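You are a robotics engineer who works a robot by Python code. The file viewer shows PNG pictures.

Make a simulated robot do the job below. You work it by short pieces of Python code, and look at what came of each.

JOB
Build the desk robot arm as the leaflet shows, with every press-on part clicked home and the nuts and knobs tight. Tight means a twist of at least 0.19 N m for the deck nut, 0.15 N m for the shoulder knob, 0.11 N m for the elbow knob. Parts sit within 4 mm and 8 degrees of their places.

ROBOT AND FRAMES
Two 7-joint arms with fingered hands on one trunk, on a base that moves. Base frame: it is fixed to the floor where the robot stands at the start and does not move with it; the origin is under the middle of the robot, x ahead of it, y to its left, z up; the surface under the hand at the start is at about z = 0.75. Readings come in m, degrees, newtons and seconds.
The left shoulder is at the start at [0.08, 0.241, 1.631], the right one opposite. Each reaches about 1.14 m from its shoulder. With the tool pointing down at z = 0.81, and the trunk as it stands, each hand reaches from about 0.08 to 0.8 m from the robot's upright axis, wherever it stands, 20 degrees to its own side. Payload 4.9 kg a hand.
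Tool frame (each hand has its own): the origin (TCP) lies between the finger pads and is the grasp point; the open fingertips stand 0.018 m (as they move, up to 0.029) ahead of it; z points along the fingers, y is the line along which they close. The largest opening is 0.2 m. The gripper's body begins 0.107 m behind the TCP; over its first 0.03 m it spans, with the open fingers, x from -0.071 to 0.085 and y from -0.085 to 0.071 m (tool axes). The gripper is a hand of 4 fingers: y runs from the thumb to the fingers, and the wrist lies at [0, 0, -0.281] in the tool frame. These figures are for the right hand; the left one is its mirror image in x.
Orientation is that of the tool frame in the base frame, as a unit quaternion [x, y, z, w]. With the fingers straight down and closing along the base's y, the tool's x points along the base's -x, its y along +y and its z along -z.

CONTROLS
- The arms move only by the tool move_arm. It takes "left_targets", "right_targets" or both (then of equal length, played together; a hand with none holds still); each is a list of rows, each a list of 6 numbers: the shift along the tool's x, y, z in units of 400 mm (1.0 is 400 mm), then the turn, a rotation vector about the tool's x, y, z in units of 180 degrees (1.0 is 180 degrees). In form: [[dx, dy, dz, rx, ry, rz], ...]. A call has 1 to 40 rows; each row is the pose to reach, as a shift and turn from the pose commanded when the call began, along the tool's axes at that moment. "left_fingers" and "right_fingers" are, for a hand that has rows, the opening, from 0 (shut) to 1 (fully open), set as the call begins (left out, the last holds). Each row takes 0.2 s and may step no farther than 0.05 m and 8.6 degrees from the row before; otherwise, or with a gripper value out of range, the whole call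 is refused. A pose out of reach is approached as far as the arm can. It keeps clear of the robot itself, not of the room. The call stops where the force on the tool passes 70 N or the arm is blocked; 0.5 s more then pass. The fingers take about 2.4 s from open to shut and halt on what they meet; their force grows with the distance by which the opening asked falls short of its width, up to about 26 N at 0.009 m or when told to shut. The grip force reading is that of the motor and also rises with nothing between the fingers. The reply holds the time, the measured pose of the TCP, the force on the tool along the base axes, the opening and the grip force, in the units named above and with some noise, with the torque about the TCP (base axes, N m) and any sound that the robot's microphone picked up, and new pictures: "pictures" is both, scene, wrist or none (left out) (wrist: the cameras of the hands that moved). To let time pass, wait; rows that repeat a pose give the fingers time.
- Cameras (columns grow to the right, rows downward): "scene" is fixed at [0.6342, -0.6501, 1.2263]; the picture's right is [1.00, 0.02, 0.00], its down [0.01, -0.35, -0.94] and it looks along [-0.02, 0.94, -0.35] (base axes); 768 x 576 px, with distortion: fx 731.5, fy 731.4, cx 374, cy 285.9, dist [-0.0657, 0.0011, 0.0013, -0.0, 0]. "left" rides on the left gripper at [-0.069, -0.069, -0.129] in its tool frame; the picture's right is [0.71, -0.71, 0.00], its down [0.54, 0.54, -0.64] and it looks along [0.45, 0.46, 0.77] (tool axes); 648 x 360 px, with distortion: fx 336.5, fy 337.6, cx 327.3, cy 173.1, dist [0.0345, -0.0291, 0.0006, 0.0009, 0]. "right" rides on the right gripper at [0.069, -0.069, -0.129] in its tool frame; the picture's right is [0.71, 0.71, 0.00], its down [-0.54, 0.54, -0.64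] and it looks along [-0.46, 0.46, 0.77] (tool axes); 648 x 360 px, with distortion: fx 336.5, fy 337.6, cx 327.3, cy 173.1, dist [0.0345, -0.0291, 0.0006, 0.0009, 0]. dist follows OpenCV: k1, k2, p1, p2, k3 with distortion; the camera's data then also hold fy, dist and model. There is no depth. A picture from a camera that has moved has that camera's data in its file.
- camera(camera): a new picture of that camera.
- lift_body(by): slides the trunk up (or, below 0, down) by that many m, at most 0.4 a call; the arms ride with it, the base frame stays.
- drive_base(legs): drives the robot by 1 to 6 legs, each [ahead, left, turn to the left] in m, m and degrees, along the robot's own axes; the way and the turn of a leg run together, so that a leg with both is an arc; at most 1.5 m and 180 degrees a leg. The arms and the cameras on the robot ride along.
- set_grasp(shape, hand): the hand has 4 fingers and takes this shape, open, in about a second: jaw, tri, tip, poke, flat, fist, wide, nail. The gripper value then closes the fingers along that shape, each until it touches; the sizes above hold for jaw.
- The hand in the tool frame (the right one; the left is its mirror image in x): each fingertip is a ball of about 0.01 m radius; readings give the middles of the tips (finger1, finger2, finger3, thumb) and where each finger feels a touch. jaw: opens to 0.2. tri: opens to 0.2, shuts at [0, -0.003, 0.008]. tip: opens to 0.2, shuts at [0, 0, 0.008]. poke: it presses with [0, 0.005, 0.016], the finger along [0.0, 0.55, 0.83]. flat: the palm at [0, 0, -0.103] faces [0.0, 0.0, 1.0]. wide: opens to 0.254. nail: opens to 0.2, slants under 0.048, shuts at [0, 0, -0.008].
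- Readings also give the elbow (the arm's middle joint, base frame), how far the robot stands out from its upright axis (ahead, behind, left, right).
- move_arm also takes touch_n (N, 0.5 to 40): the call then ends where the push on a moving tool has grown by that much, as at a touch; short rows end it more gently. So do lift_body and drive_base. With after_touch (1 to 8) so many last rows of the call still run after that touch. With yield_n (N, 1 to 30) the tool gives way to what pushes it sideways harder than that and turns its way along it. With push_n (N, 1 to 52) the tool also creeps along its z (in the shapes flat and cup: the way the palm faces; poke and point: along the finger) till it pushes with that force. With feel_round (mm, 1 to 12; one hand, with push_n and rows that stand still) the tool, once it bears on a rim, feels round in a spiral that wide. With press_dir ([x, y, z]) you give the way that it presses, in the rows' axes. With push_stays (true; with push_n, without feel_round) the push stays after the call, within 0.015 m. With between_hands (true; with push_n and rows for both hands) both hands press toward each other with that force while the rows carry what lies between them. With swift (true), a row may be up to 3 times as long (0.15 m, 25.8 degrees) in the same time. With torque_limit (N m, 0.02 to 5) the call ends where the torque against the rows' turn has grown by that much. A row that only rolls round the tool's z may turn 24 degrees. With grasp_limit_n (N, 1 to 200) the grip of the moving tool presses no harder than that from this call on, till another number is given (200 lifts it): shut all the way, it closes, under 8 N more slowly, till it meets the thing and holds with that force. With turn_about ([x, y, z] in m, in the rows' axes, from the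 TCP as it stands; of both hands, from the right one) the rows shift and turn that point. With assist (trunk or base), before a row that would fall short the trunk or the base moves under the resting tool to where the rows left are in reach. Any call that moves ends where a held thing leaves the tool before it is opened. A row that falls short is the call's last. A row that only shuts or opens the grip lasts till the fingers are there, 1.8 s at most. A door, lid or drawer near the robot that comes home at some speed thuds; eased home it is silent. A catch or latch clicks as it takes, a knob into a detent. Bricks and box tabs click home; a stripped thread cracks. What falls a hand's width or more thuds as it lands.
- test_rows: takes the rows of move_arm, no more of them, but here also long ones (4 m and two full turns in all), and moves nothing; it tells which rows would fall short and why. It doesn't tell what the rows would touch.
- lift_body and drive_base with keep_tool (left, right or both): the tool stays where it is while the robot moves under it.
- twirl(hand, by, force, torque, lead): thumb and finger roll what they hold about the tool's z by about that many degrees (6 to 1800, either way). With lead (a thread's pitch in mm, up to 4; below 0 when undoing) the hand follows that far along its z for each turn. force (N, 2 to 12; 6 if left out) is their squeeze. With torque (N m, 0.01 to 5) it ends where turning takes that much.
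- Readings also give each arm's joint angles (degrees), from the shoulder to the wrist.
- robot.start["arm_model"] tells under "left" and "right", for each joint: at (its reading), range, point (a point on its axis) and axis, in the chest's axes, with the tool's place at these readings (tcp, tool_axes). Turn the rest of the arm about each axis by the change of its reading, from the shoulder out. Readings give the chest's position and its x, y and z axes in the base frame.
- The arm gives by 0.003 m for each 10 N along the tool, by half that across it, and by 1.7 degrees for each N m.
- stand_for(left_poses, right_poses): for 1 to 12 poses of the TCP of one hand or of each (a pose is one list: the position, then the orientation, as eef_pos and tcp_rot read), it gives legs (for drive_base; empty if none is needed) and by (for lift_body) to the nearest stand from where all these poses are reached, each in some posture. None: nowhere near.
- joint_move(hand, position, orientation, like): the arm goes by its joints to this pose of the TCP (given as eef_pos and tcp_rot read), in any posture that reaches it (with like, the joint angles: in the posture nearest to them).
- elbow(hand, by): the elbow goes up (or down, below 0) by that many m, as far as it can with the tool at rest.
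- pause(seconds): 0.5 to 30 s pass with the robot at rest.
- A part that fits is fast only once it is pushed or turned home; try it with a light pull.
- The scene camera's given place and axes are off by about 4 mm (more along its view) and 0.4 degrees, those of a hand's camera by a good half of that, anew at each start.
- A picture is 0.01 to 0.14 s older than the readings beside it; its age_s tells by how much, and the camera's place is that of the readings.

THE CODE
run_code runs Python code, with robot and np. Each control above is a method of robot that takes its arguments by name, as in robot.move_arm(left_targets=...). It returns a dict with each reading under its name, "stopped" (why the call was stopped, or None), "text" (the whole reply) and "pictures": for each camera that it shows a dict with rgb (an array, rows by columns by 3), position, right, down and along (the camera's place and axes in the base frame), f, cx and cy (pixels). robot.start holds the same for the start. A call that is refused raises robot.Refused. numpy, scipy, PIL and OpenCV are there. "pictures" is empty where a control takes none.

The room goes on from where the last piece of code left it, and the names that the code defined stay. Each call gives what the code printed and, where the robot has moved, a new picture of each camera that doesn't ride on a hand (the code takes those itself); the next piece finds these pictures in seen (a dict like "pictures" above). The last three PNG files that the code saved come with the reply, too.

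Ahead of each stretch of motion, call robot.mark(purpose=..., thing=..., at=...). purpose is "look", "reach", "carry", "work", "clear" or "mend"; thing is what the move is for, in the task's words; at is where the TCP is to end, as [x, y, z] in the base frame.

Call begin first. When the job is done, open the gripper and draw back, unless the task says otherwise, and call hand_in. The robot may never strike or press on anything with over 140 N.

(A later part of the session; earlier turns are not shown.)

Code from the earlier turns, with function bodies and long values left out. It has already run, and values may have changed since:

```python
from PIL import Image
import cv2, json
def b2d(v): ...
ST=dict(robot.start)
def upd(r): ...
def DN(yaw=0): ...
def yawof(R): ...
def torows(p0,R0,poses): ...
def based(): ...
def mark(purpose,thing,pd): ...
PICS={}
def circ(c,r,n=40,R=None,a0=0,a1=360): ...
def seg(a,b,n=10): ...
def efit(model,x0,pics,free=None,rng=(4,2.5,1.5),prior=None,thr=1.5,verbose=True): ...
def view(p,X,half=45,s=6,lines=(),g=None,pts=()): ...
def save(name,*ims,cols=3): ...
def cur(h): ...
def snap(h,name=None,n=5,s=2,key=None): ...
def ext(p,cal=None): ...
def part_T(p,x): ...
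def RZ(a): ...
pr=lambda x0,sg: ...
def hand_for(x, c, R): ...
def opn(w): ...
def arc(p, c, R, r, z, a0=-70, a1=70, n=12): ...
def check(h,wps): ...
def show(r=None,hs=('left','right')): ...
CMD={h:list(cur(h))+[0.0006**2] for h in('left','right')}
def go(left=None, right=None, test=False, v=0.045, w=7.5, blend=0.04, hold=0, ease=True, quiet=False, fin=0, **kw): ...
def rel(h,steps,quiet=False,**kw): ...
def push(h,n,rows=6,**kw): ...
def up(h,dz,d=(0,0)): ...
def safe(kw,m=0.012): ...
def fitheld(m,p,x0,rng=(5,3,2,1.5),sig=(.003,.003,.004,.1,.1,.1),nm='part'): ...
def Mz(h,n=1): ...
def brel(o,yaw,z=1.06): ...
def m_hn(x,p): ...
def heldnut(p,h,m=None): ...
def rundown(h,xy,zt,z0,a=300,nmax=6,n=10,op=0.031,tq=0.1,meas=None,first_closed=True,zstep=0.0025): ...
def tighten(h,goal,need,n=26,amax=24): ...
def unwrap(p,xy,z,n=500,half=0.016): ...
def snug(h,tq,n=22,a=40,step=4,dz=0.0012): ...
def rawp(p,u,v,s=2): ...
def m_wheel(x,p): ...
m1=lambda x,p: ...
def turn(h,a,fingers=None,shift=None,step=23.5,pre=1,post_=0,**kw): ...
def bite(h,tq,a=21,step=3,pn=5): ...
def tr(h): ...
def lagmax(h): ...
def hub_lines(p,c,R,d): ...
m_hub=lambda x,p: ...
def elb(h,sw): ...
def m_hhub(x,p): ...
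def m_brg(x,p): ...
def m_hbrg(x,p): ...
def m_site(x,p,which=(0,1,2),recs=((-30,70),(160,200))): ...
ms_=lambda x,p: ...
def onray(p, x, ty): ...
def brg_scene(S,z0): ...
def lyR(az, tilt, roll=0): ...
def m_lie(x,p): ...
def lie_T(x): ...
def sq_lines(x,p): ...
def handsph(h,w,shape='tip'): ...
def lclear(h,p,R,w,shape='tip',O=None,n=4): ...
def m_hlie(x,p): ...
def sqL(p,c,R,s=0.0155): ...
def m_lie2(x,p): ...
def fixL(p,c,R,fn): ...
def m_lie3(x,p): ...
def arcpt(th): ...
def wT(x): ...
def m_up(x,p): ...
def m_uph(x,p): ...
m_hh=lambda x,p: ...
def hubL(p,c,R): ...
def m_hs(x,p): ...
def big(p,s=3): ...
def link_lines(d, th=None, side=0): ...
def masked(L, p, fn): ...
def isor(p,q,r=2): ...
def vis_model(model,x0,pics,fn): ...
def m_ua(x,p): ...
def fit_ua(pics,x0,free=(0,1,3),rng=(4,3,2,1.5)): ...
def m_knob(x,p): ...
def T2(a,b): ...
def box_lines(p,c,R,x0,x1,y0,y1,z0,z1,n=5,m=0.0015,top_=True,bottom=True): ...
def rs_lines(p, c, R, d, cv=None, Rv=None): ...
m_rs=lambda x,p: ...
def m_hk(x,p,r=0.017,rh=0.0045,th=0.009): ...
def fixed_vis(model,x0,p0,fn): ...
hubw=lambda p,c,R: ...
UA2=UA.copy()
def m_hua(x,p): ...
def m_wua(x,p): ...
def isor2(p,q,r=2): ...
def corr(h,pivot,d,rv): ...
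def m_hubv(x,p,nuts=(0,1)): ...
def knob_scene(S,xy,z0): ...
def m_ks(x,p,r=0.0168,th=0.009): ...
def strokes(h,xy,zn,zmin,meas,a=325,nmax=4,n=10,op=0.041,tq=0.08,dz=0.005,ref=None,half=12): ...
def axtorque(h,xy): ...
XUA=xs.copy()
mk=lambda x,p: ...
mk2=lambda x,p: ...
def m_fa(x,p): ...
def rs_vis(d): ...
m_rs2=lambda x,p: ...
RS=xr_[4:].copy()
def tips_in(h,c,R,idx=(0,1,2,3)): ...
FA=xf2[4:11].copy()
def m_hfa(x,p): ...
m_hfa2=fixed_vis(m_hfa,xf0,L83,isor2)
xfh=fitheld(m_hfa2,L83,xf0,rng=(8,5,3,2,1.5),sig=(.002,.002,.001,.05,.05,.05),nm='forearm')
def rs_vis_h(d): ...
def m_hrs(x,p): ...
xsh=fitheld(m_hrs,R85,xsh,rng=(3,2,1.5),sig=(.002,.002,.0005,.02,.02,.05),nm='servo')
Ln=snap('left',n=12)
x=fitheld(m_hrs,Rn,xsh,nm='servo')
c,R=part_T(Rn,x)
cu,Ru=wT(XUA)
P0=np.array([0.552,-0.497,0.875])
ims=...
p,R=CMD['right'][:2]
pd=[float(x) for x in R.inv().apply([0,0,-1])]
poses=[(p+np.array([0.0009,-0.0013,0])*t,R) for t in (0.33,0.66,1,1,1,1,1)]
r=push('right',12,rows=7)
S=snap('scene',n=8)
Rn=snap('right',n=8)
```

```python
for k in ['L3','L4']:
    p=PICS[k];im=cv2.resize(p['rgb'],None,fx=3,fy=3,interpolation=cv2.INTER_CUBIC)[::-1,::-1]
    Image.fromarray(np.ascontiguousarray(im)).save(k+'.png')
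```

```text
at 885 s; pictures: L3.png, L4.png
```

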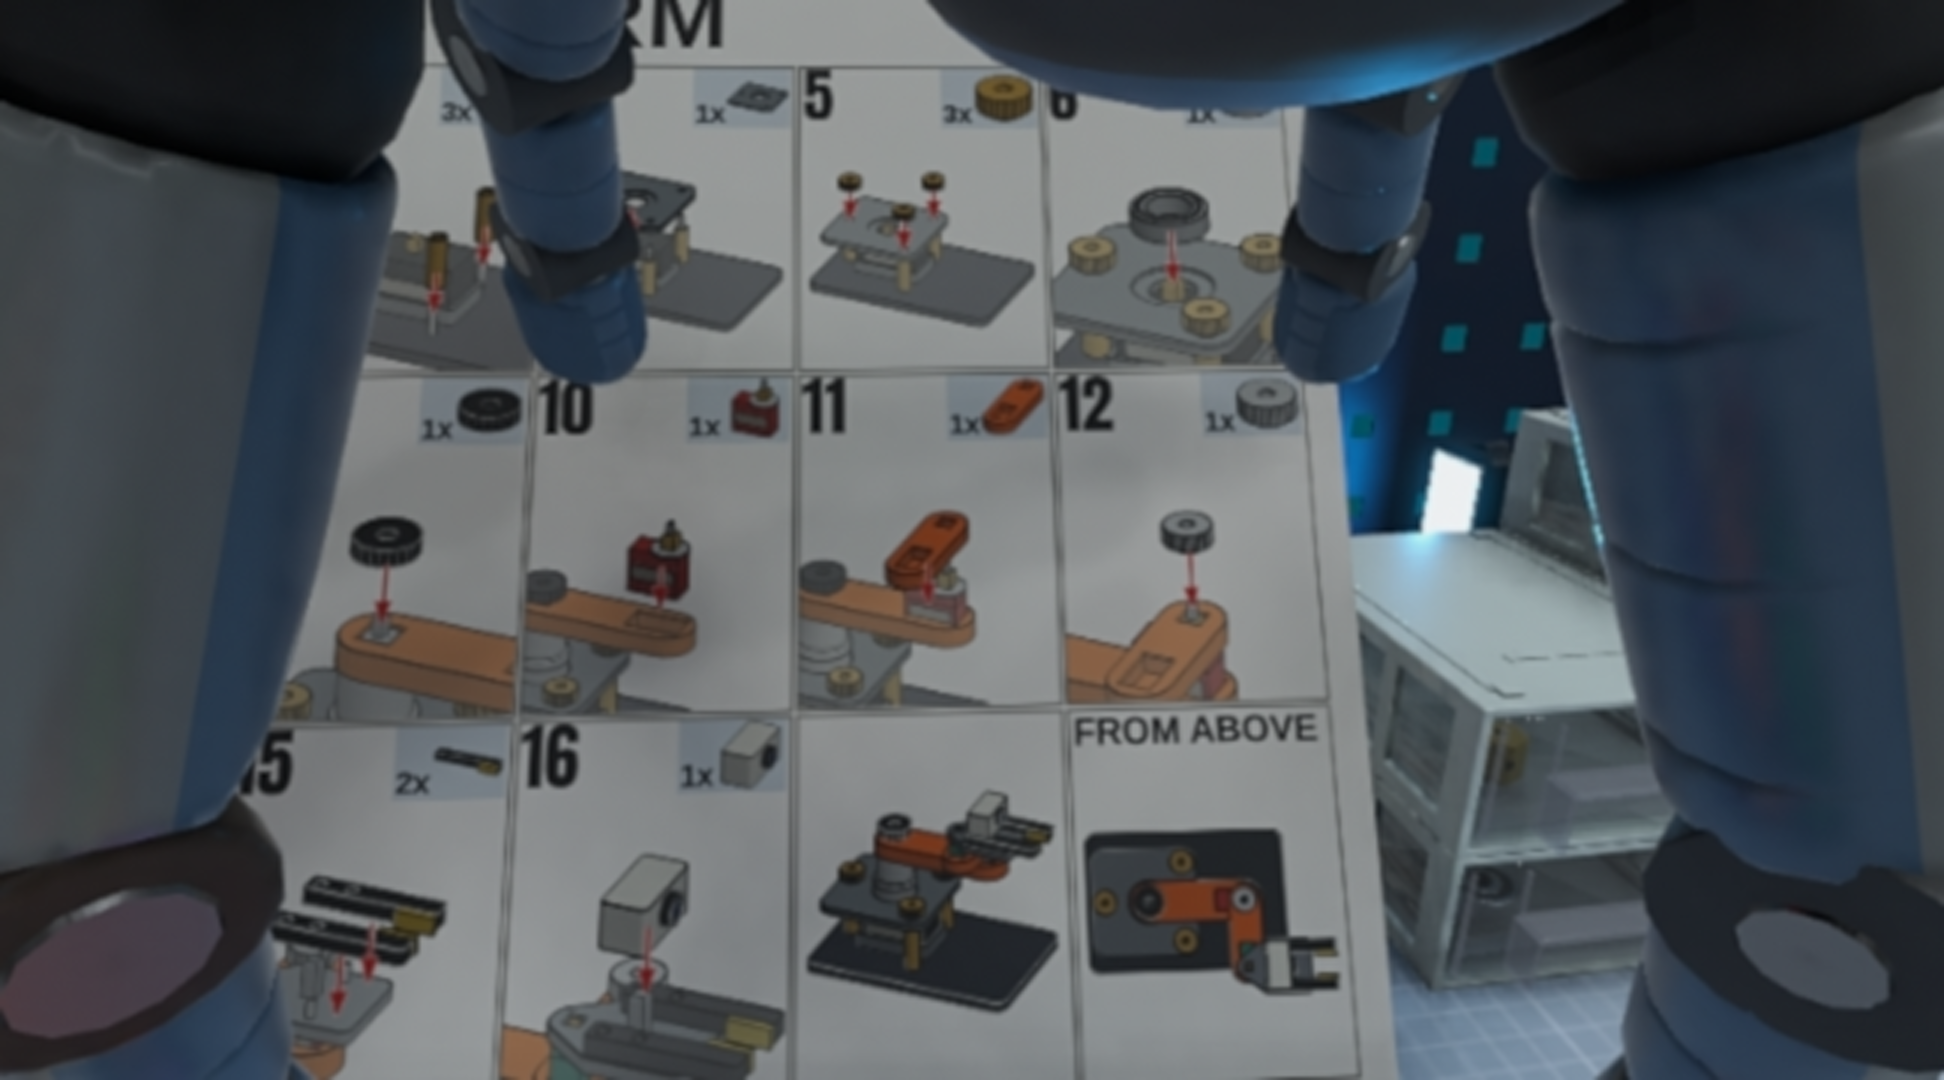

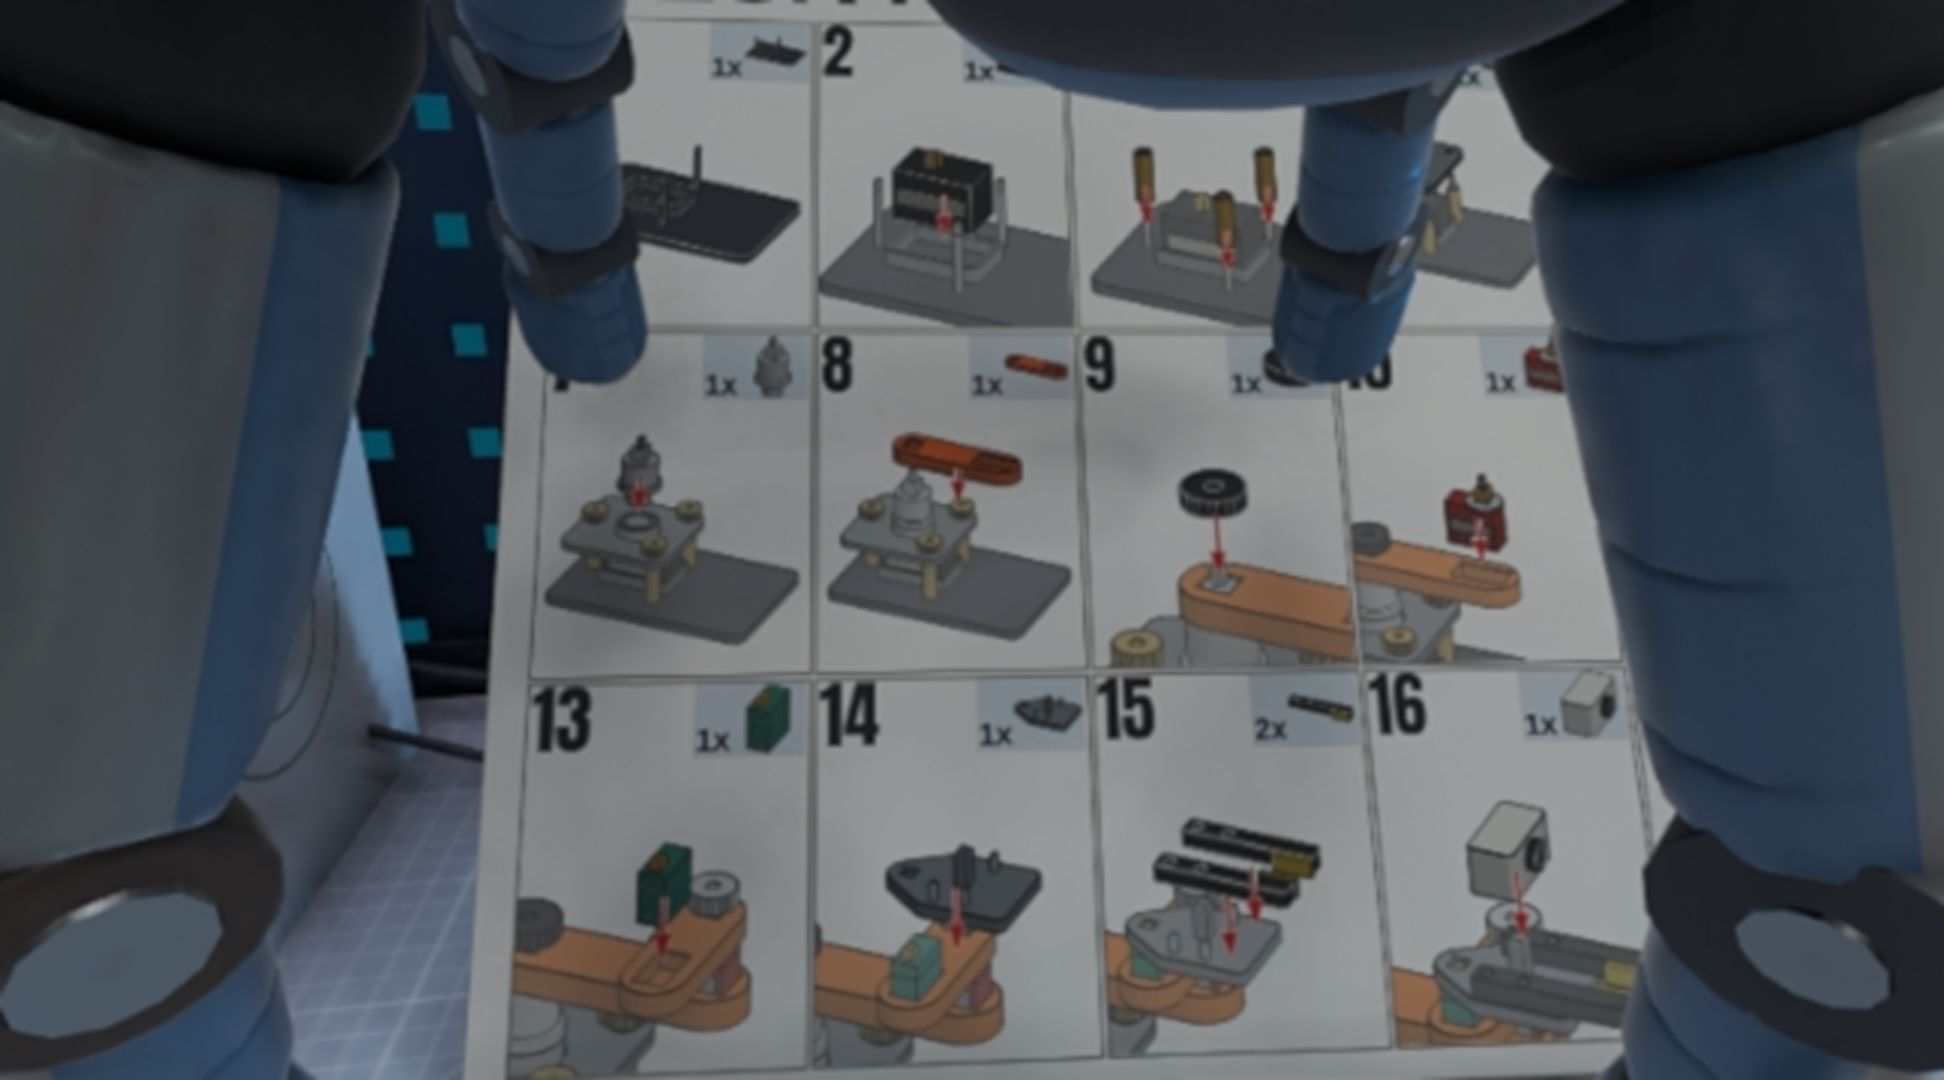

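```python
mark('clear','let go of the red elbow servo',brel((0.64,-0.17),100,1.08)[0])
r=rel('right',[(0,0,0.003)]*2,right_fingers=opn(0.056))
xfh=fitheld(m_hfa2,snap('left'),xfh,nm='forearm')
pl,Rl=hand_for(xfh,(0.552,-0.497,0.965),RZ(180.7))
print(pl,yawof(Rl),np.degrees(np.arccos(-Rl.apply([0,0,1])[2])))
print(based(),brel((0.64,-0.17),100,1.08)[0],brel((0.60,-0.30),100,1.08)[0])
kw=dict(right=[up('right',0.075),brel((0.62,-0.30),100,1.08)],left=[(CMD['left'][0],CMD['left'][1]),(np.array([0.60,-0.33,1.06]),DN(86))])
print(check('right',kw['right']),check('left',kw['left'][1:]+[(pl,Rl)]))
go(test=True,right=kw['right'],left=kw['left'][1:])
```

```text
R t885.8 [ 0.5521 -0.4898  0.8902] yaw -268.5 tilt 2.4 F [-1.  -0.2 -0.5] M [ 0.02 -0.03  0.01] op 0.0294 g 0.0  sw 115 q7 -100
forearm [ 0.8264 -0.166   1.0624] axis [-0.7 -2.3] yaw 173.3 in hand [ -0.5 -32.    6.8]
[ 0.5201 -0.4971  0.9721] 89.71511548926753 2.286066741555793
[  0.0969  -0.297  -13.5454] [ 0.6792 -0.6121  1.08  ] [ 0.6099 -0.7291  1.08  ]
 check right ('plant', 0.26) monitor 1.019 ikerr 0.00 q [  55  105 -112  113   96  -64 -150]
 check left ('plant', 0.112) monitor 0.446 ikerr 0.00 q [  13   86 -113  115   75  -69  -60]
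0.26 0.112
10 every row is in reach
at 886 s; pictures: scene
```

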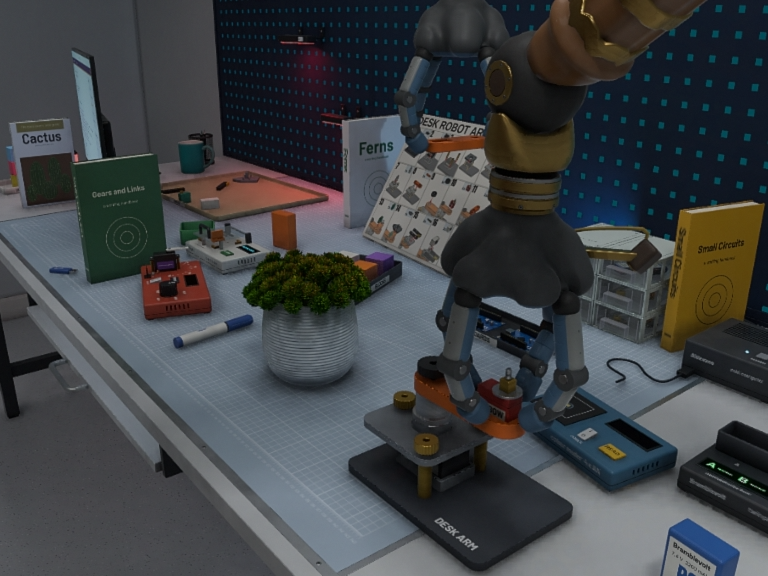

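```python
print(np.array(ST['right_fingertips']))
Rn=snap('right');print(Rn['tips'], tips_in('right',np.array([0.552,-0.497,0.861]),RZ(-89.3)))
save('a.png',view(Rn,P0+[0,0.005,0.01],90,4),view(snap('scene'),P0+[0,0.005,0.01],60,6))
print(cur('right')[0],CMD['right'][0])
```

```text
[[ 0.0293  0.0022  0.0067]
 [-0.0005  0.0191  0.0082]
 [-0.0302  0.0017  0.008 ]
 [ 0.0006 -0.0201  0.007 ]]
[[ 0.0293  0.0022  0.0067]
 [-0.0005  0.0191  0.0082]
 [-0.0302  0.0017  0.008 ]
 [ 0.0006 -0.0201  0.007 ]] [[ 22.   -1.8  22. ]
 [ -7.6 -19.2  21.7]
 [-37.5  -2.2  21.9]
 [ -7.   20.   21.5]]
[ 0.5521 -0.4898  0.8902] [ 0.5526 -0.489   0.8909]
at 886 s; pictures: a.png
```

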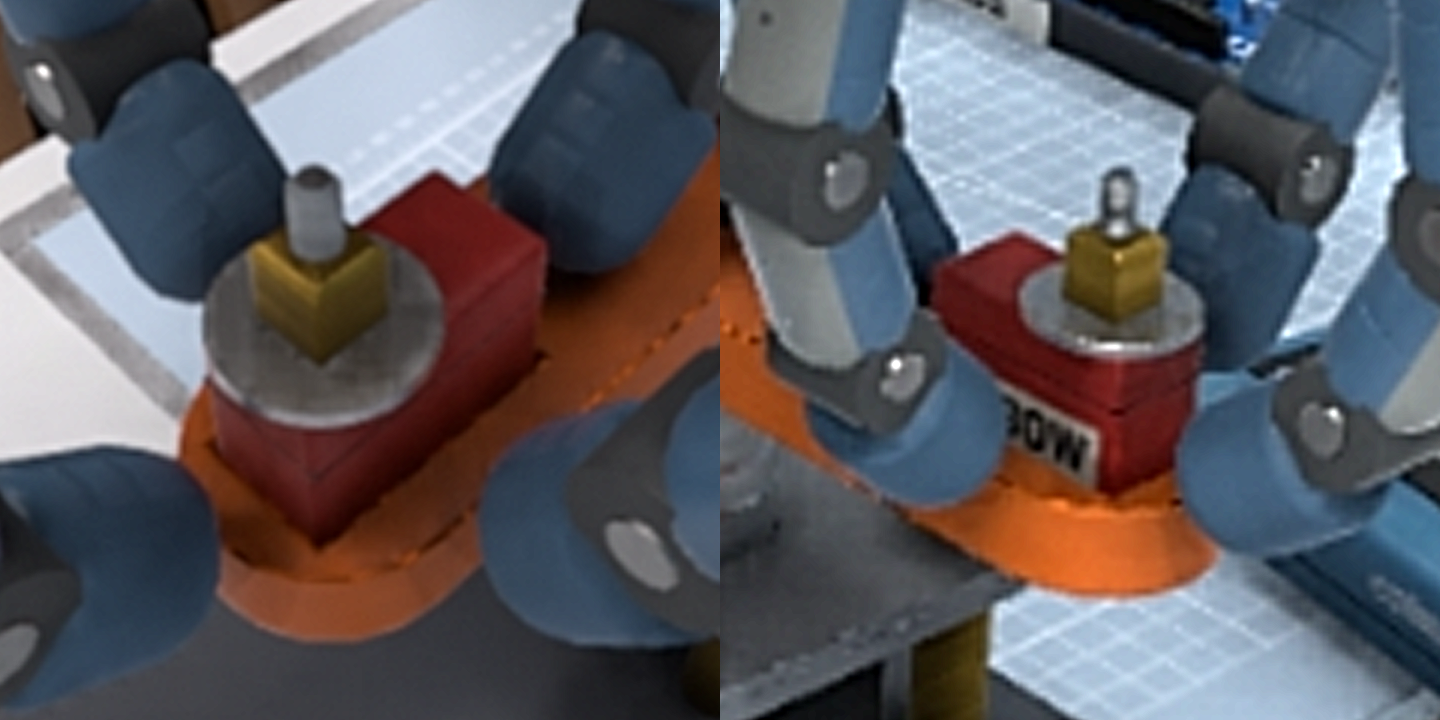

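```python
pr_=brel((0.64,-0.28),90,1.07)
kw=dict(right=[up('right',0.08),pr_],left=[(np.array([0.70,-0.25,1.06]),DN(85))])
safe(kw)
r=go(**kw,right_fingers=opn(0.12))
mark('carry','short forearm onto the elbow shaft',[0.520,-0.497,0.918])
S=snap('scene',n=8);Rn=snap('right','r.png');Ln=snap('left','l.png')
```

```text
check right ('plant', 0.26) monitor 1.019 ikerr 0.00 q [  51  103 -113  109   96  -64 -139]
 check left ('plant', 0.112) monitor 0.446 ikerr 0.00 q [  49   92 -105  120   84  -76 -100]
10 every row is in reach
L t889.3 [ 0.7039 -0.2501  1.0591] yaw 85.0 tilt 0.3 F [0.7 0.4 0. ] M [-0.03 -0.    0.  ] op 0.0955 g 16.3 touch - (0.2,50.8,7.5) - (-0.4,-49.2,8.1) sw 99 q7 -100
R t889.3 [ 0.6529 -0.7192  1.0705] yaw 89.8 tilt 0.2 F [ 0.5  0.3 -0.1] M [ 0.02 -0.01 -0.03] op 0.1197 g 0.1  sw 121 q7 -140
   err [[3.9, -0.1, -0.9], [-0.6, -0.1, 0.5]]
at 889 s; pictures: scene, r.png, l.png
```

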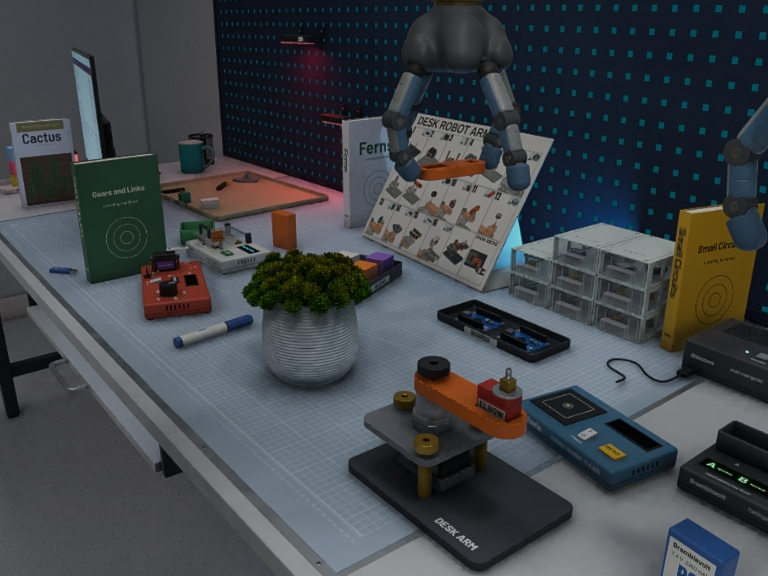

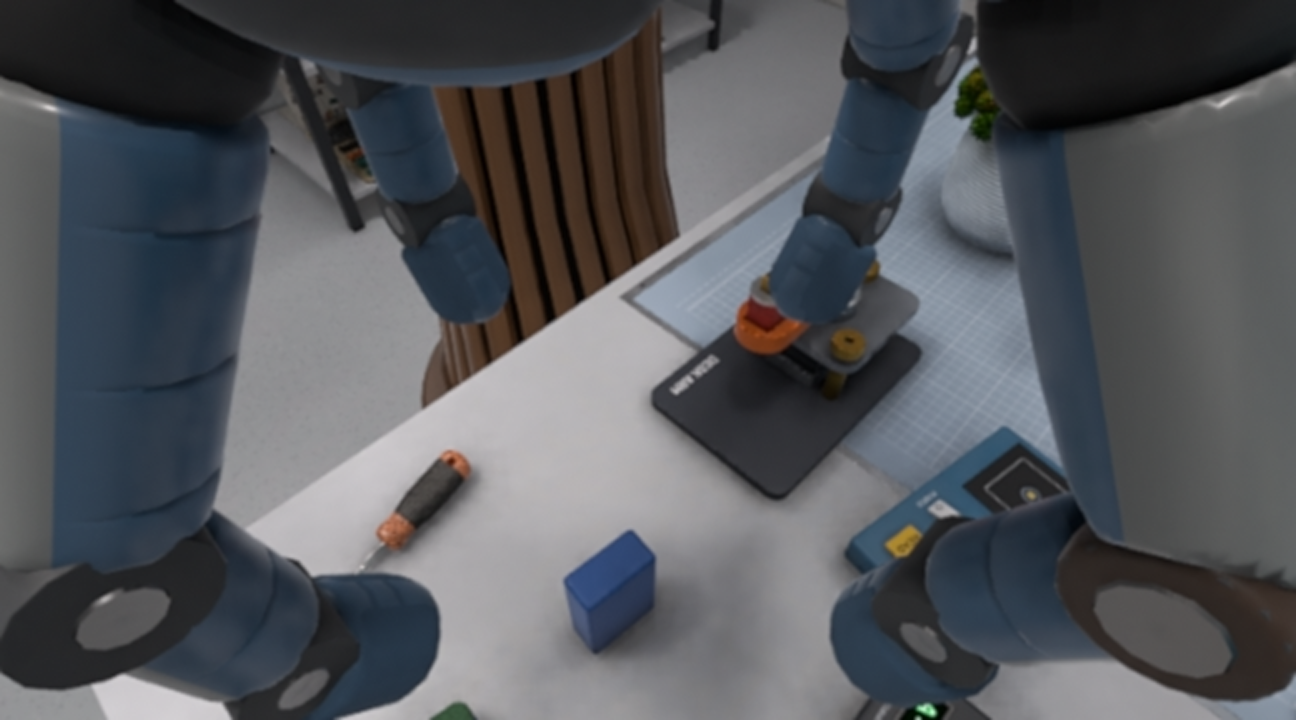

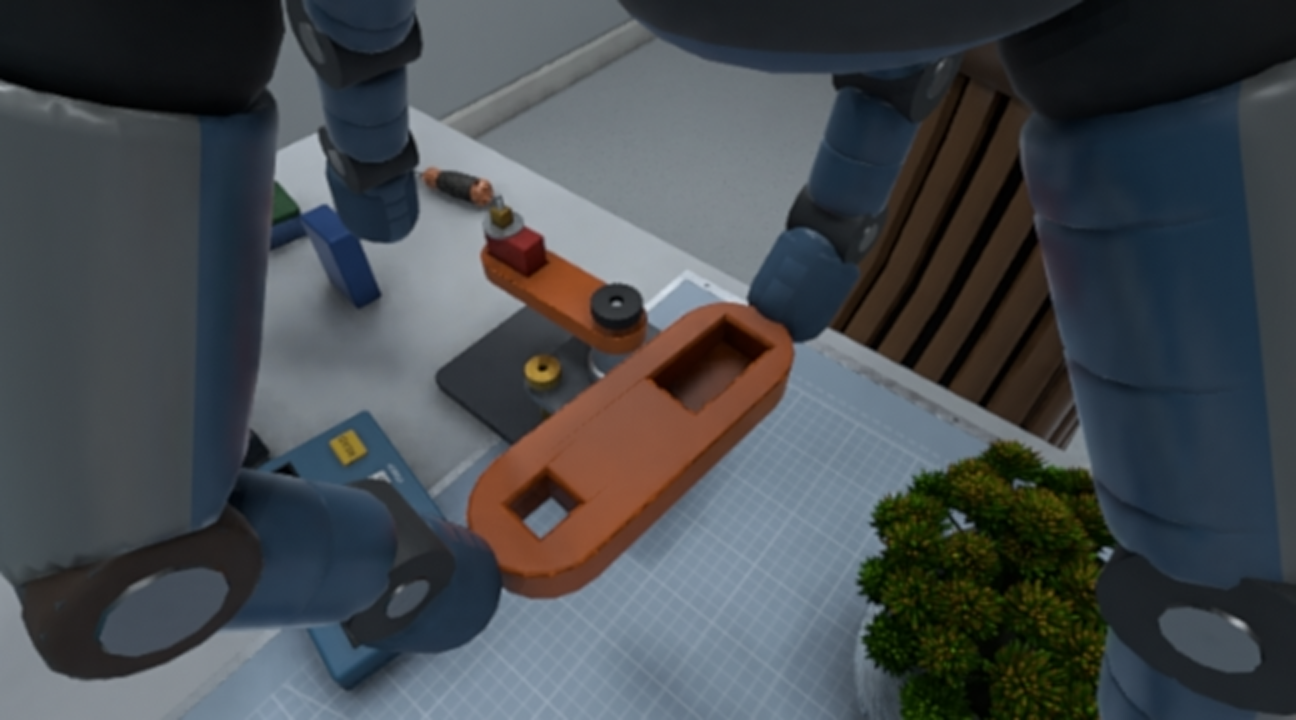

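```python
def sq_lines(p,c,R,s,z0,z1,n=4): return [c+R.apply(l) for l in box_lines(p,c,R,-s/2,s/2,-s/2,s/2,z0,z1,n=n,m=0.001)]
def m_wrs(x,p):
    c=np.array(x[:3]);R=RZ(x[3]);a,b,w,h,rd,zd,s,zs,zt=RS
    L=[c+R.apply(l) for l in [seg((-a,-w/2,h),(-a,w/2,h),5),seg((-a,-w/2,h),(-0.013,-w/2,h),5),seg((-a,w/2,h),(-0.013,w/2,h),5)]]
    L+=[arc(p,c+[0,0,zd],R,rd,0,-110,110,14)]+sq_lines(p,c,R,s,zd,zs)
    return L
Ln=snap('left',n=8)
xs=efit(m_wrs,[0.552,-0.497,0.861,-89.3],[S,Ln],free=[0,1,2],rng=(3,2,1.5))
xs1=efit(m_wrs,[0.552,-0.497,0.861,-89.3],[S],free=[0,2],rng=(3,2,1.5))
P1=np.array([0.552,-0.492,0.895])
xfh=fitheld(m_hfa2,Ln,xfh,nm='forearm')
c,R=part_T(Ln,xfh)
save('a.png',view(S,P1,36,9,lines=m_wrs(xs,S)),view(Ln,P1,27,12,lines=m_wrs(xs,Ln)),view(Ln,c+R.apply([0.033,0,0]),108,3,lines=m_hfa2(xfh,Ln)),view(S,c+R.apply([0.033,0,0]),54,6,lines=m_hfa2(xfh,Ln)),cols=2)
```

```text
fit [  0.5521  -0.4976   0.8617 -89.3   ] n 120/130 med 0.27 px
fit [  0.5527  -0.497    0.8613 -89.3   ] n 59/65 med 0.25 px
forearm [ 0.7359 -0.2522  1.0525] axis [-0.7 -2.4] yaw 176.0 in hand [ -0.6 -32.    6.5]
at 889 s; pictures: a.png
```

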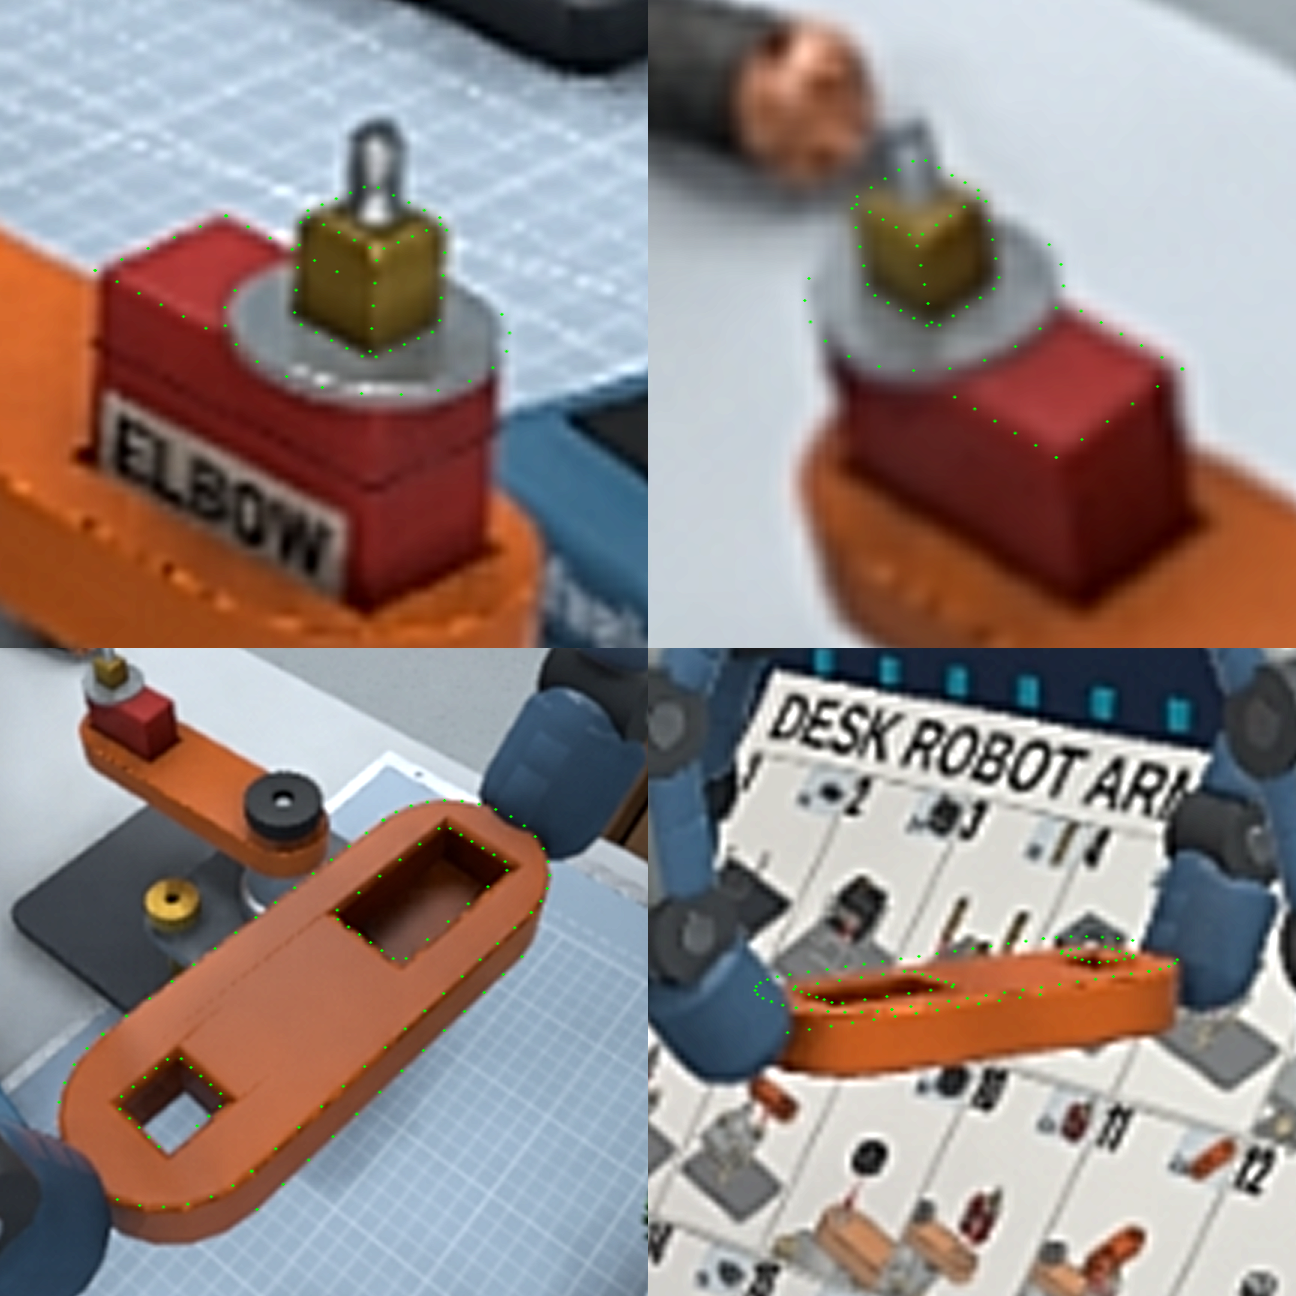

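```python
XS=np.array([0.5523,-0.4974,0.8615])
pl=np.array([XS[0]-0.0318,XS[1],0.950]);Rl=DN(89.7)
kw=dict(left=[(np.array([0.545,-0.47,1.02]),DN(89)),(pl,Rl)])
safe(kw)
r=go(**kw,v=0.035,fin=1)
S=snap('scene',n=8);Rn=snap('right',n=8);Ln=snap('left','l.png',n=8)
xfh=fitheld(m_hfa2,Ln,xfh,nm='forearm')
c,R=part_T(Ln,xfh)
save('a.png',view(S,c+[-0.025,0,-0.02],72,6,lines=m_hfa2(xfh,Ln)+m_wrs(xs,S)),view(Ln,c+[-0.02,0,-0.02],108,4,lines=m_hfa2(xfh,Ln)+m_wrs(xs,Ln)),cols=2)
```

```text
check left ('plant', 0.103) monitor 0.494 ikerr 0.00 q [  12   83 -113  113   74  -72  -61]
10 every row is in reach
L t893.2 [ 0.5232 -0.4954  0.9474] yaw 89.6 tilt 0.4 F [-0.2 -1.1 -0.2] M [-0.01 -0.    0.  ] op 0.0936 g 15.9 touch - (0.7,51.9,7.9) - (-1.8,-47.7,7.8) sw 91 q7 -63
   err [[2.7, 2.0, -2.6]]
forearm [ 0.5539 -0.4954  0.9382] axis [-0.2  1.1] yaw -179.9 in hand [ -0.2 -30.7   9.1]
at 893 s; pictures: scene, l.png, a.png
```

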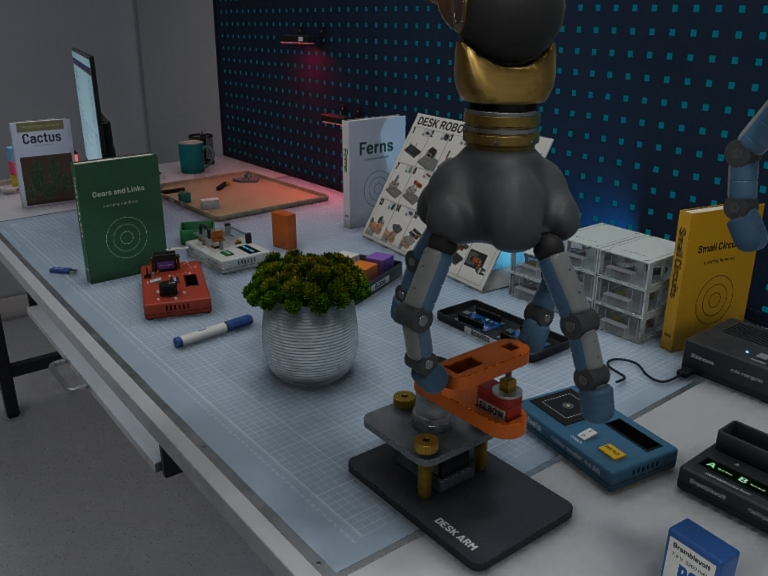

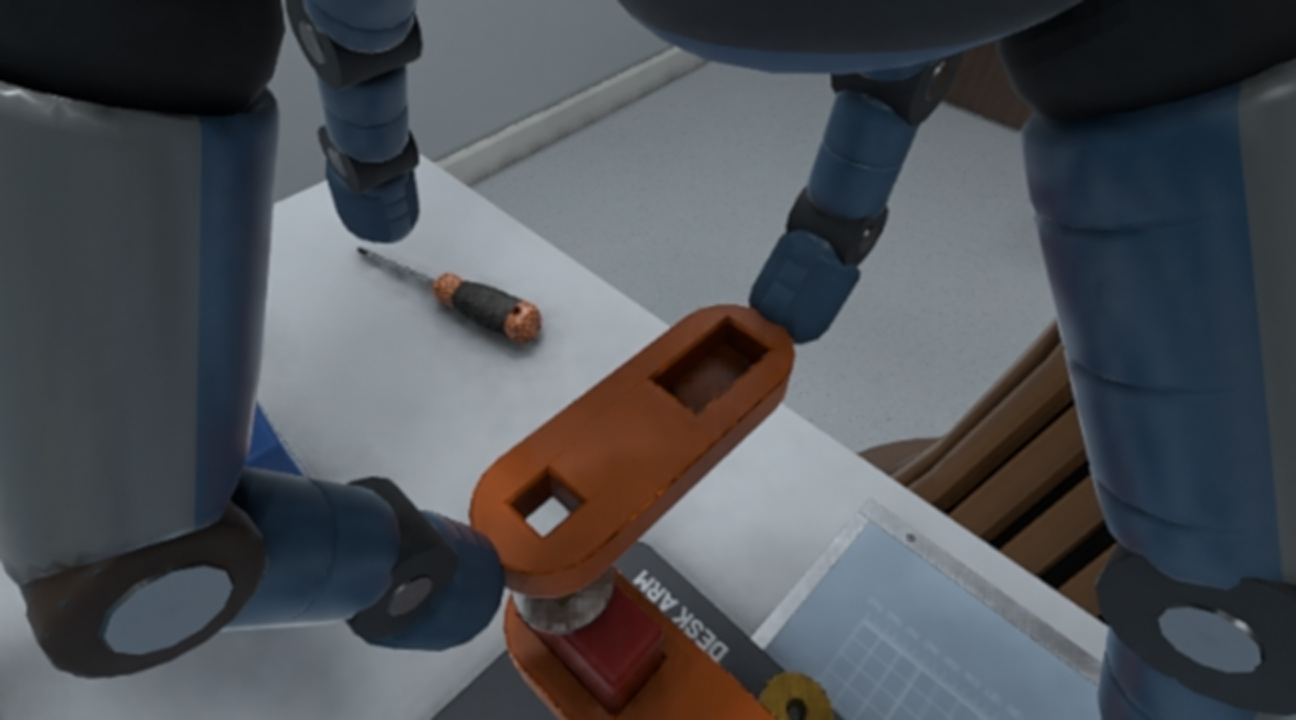

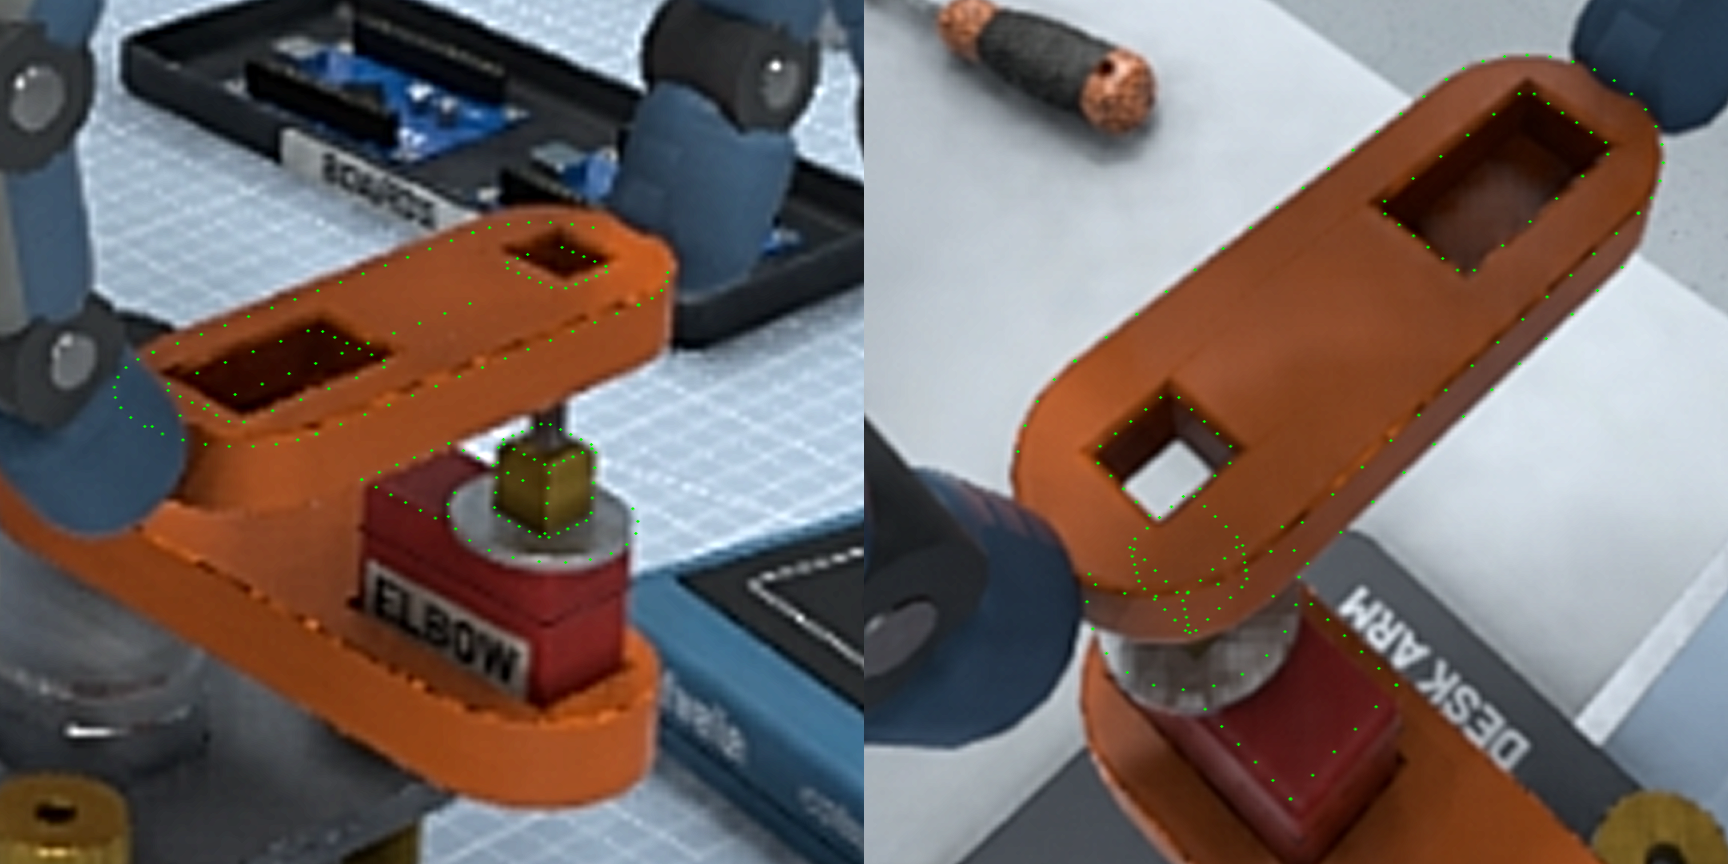

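```python
def occl(p,X,boxes=(),balls=(),eps=0.0008):
    o=ext(p)[1];X=np.atleast_2d(X);hid=np.zeros(len(X),bool);D=X-o;Lr=np.linalg.norm(D,axis=1);d=D/Lr[:,None]
    for c,R,lo,hi in boxes:
        ol=R.inv().apply(o-c);dl=R.inv().apply(d);t0=(np.array(lo)-ol)/dl;t1=(np.array(hi)-ol)/dl
        tn=np.minimum(t0,t1).max(1);tf=np.maximum(t0,t1).min(1);hid|=(tn<tf)&(tn<Lr-eps)&(np.minimum(tf,Lr)-tn>eps)
    for c,r in balls:
        t_=d@(np.array(c)-o);dist=np.linalg.norm(o+d*t_[:,None]-c,axis=1);hid|=(dist<r)&(t_<Lr)
    return hid
def finger_balls(h,off=(0,0,0),r=0.0125):
    p,R=cur(h);B=[]
    for T in np.array(ST[h+'_fingertips']):
        u=np.r_[T[:2],0];u=u/max(np.linalg.norm(u),1e-6);rr=np.linalg.norm(T[:2])
        k=T+u*max(0.004,0.026-0.2*rr)+[0,0,-0.024];m=np.r_[u[:2]*max(0.06,rr+0.02),-0.055];b=np.r_[u[:2]*0.05,-0.12]
        for a_,b_ in((T,k),(k,m),(m,b)):
            for s in np.linspace(0,1,6): B.append((p+np.array(off)+R.apply(a_+(b_-a_)*s),r))
    return B
def runs(ok):
    out=[];run=[]
    for q,k in enumerate(list(ok)+[False]):
        if k: run.append(q)
        else:
            if len(run)>1: out.append(run)
            run=[]
    return out
def masked(model,x0,pics,hidfn):
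    keep={id(p):[(i,run) for i,l in enumerate(model(np.array(x0,float),p)) for run in runs(~hidfn(p,i,l))] for p in pics}
    def m(x,p):
        L=model(x,p);return [L[i][run] for i,run in keep[id(p)]]
    return m
def dense(L,k=2): return [np.array([np.interp(np.linspace(0,len(l)-1,k*(len(l)-1)+1),np.arange(len(l)),l[:,j]) for j in range(3)]).T for l in L]
FA2=FA.copy();FA2[3]=0.0125;FA2[4]=0.0425;FA2[5]=0.0745;FA2[6]=0.016
def fa_lines(p,c,R,d,th=0.012):
    o=R.inv().apply(ext(p)[1]-c);sd=np.sign(o[1]);L=link_lines(d,th,sd);a=np.degrees(np.arctan2(o[1],o[0]))
    L+=[circ((0 if o[0]<0 else d[2],0,-th),d[0],10,a0=sd*90,a1=sd*(180 if o[0]<0 else 0))]
    return [c+R.apply(l) for l in L]
def m_j(x,p):
    c,R=wT(x);d=np.r_[x[9:16]];L=fa_lines(p,c,R,d);a,b,w,h,rd,zd,s,zs,zt=RS;cs=XS;Rs=RZ(-89.3)
    if p['cam']!='scene':
        L+=[cs+Rs.apply(l) for l in [seg((-a,-w/2,h),(-a,w/2,h),5),seg((-a,-w/2,h),(-0.013,-w/2,h),5),seg((-a,w/2,h),(-0.013,w/2,h),5),seg((-a,w/2,h),(-a,w/2,0.012),5)]]+[arc(p,cs+[0,0,zd],Rs,rd,-0.0022,-60,60,10)]
        cu,Ru=wT(XUA);L+=[cu+Ru.apply(l) for l in [seg((0.04,0.0201,0),(0.1,0.0201,0),10),seg((0.03,-0.0201,0),(0.075,-0.0201,0),10)]]
        L=[l-x[6:9] for l in L]
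    return L
def fit_fa(x0,S,Ln,free=range(16),rng=(4,3,2,1.5)):
    c,R=wT(x0);bx=[(c,R,(-0.012,-0.016,-0.012),(0.079,0.016,0))];fb=finger_balls('left',x0[6:9])
    def hid(p,i,l):
        l=l+(x0[6:9] if p['cam']!='scene' else 0);return occl(p,l,bx if i>13 else (),fb,eps=0.002)
    m=masked(m_j,x0,[S,Ln],hid)
    x=efit(m,x0,[S,Ln],free=list(free),rng=rng,prior=pr(x0,[.003]*3+[.06,.06,3]+[.003]*3+[.0004]*7));return x,m
x0=np.r_[c+[0.001,0,0.0025],0,0,180,0.001,0,0.0025,FA2]
xj,m=fit_fa(x0,S,Ln);xj,m=fit_fa(xj,S,Ln,rng=(2,1.5))
save('a.png',view(S,c+[-0.025,0,-0.02],72,6,lines=m(xj,S)+m_wrs(np.r_[XS,-89.3],S)),view(Ln,c+[-0.02,0,-0.02],108,4,lines=m(xj,Ln)),cols=2)
print('hole-shaft',((xj[:2]-XS[:2])*1e3).round(1),'tilt',np.degrees(xj[3:5]))
```

```text
fit [  0.5531  -0.4968   0.9409  -0.0055  -0.0044 180.211   -0.0007  -0.0012   0.0031   0.017    0.       0.0668   0.0117   0.0432   0.0738   0.0155] n 245/260 med 0.23 px
fit [  0.5531  -0.4969   0.9409  -0.0045  -0.0043 180.2148  -0.0007  -0.0013   0.0031   0.017    0.       0.0668   0.0117   0.0432   0.0738   0.0154] n 246/261 med 0.24 px
hole-shaft [0.8 0.5] tilt [-0.2578 -0.2478]
at 893 s; pictures: a.png
```

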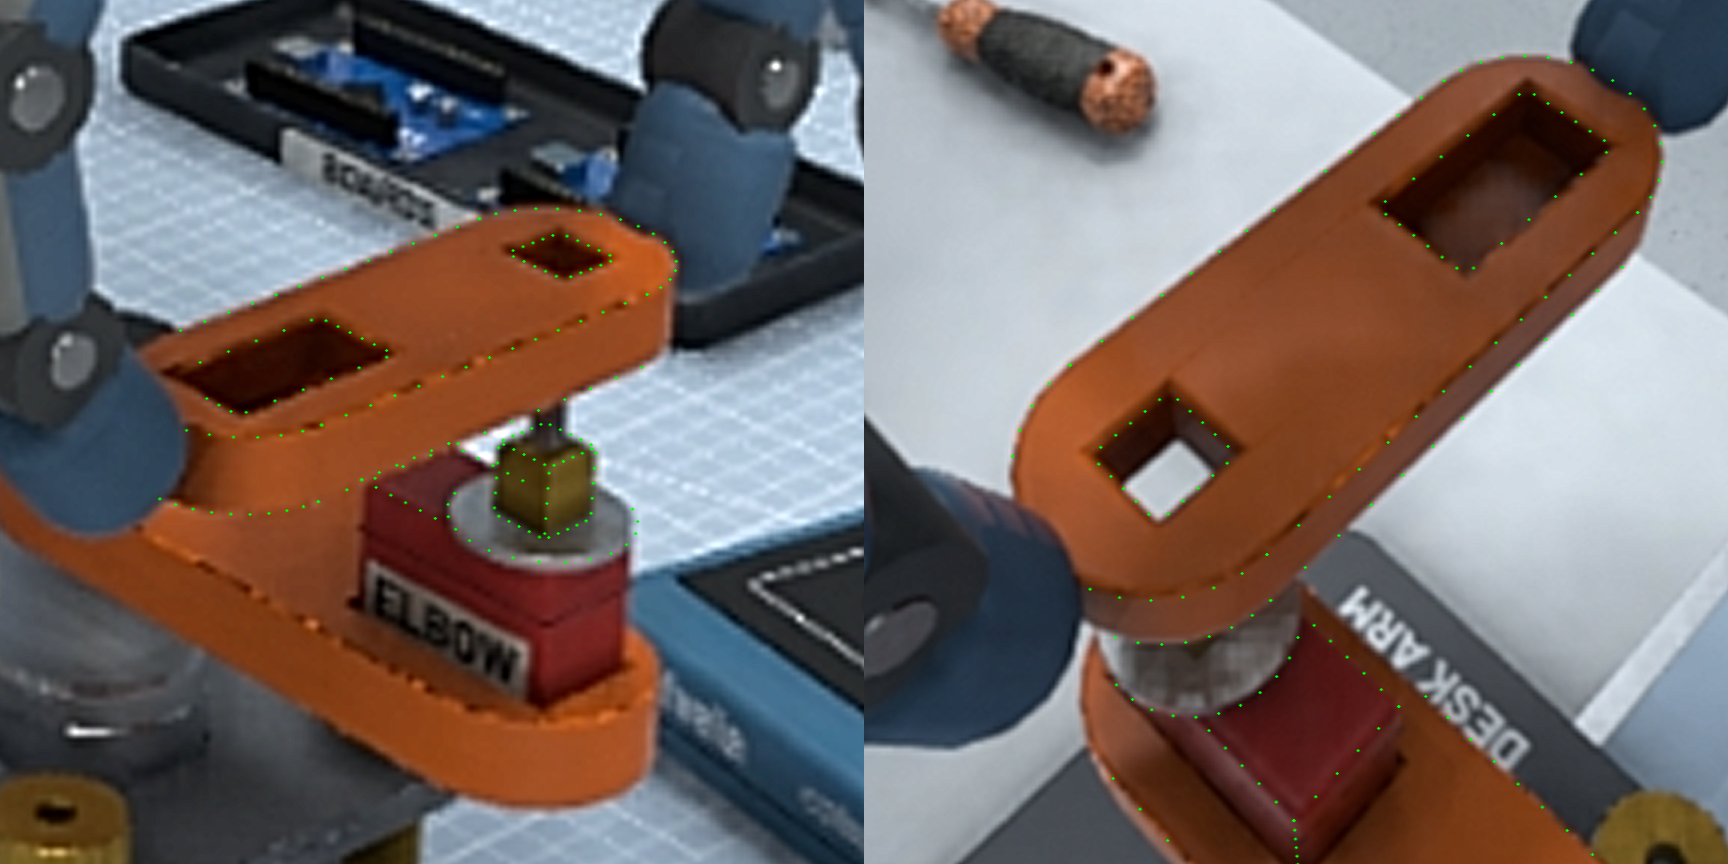

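```python
r=rel('left',[(-0.0005,-0.0003,-z,0,0,0.3) for z in (0.004,0.008,0.012,0.015,0.017)],touch_n=3)
S=snap('scene',n=8);Ln=snap('left',n=8)
x0=xj.copy();x0[2]-=0.017
xj,m=fit_fa(x0,S,Ln,free=range(9));xj,m=fit_fa(xj,S,Ln,free=range(9),rng=(2,1.5));c=xj[:3]
save('a.png',view(S,c+[-0.025,0,-0.01],72,6,lines=m(xj,S)+m_wrs(np.r_[XS,-89.3],S)),view(Ln,c+[-0.02,0,-0.01],108,4,lines=m(xj,Ln)),cols=2)
print('hole-shaft',((xj[:2]-XS[:2])*1e3).round(1),'tilt',np.degrees(xj[3:5]))
```

```text
L t894.6 [ 0.5227 -0.4971  0.9332] yaw 89.9 tilt 0.1 F [ 0.5 -0.  -0.6] M [-0.03  0.04 -0.01] op 0.0936 g 16.4 touch - (1.4,52.2,8.6) - (-1.2,-47.7,8.1) sw 91 q7 -63
fit [  0.553   -0.4974   0.9255   0.0053  -0.004  181.512    0.      -0.0043   0.0025   0.017    0.       0.0668   0.0117   0.0432   0.0738   0.0154] n 191/253 med 0.22 px
fit [  0.553   -0.4975   0.9255   0.0057  -0.0052 181.3912  -0.      -0.0043   0.0023   0.017    0.       0.0668   0.0117   0.0432   0.0738   0.0154] n 187/255 med 0.21 px
hole-shaft [ 0.7 -0.1] tilt [ 0.3253 -0.2989]
at 895 s; pictures: scene, a.png
```

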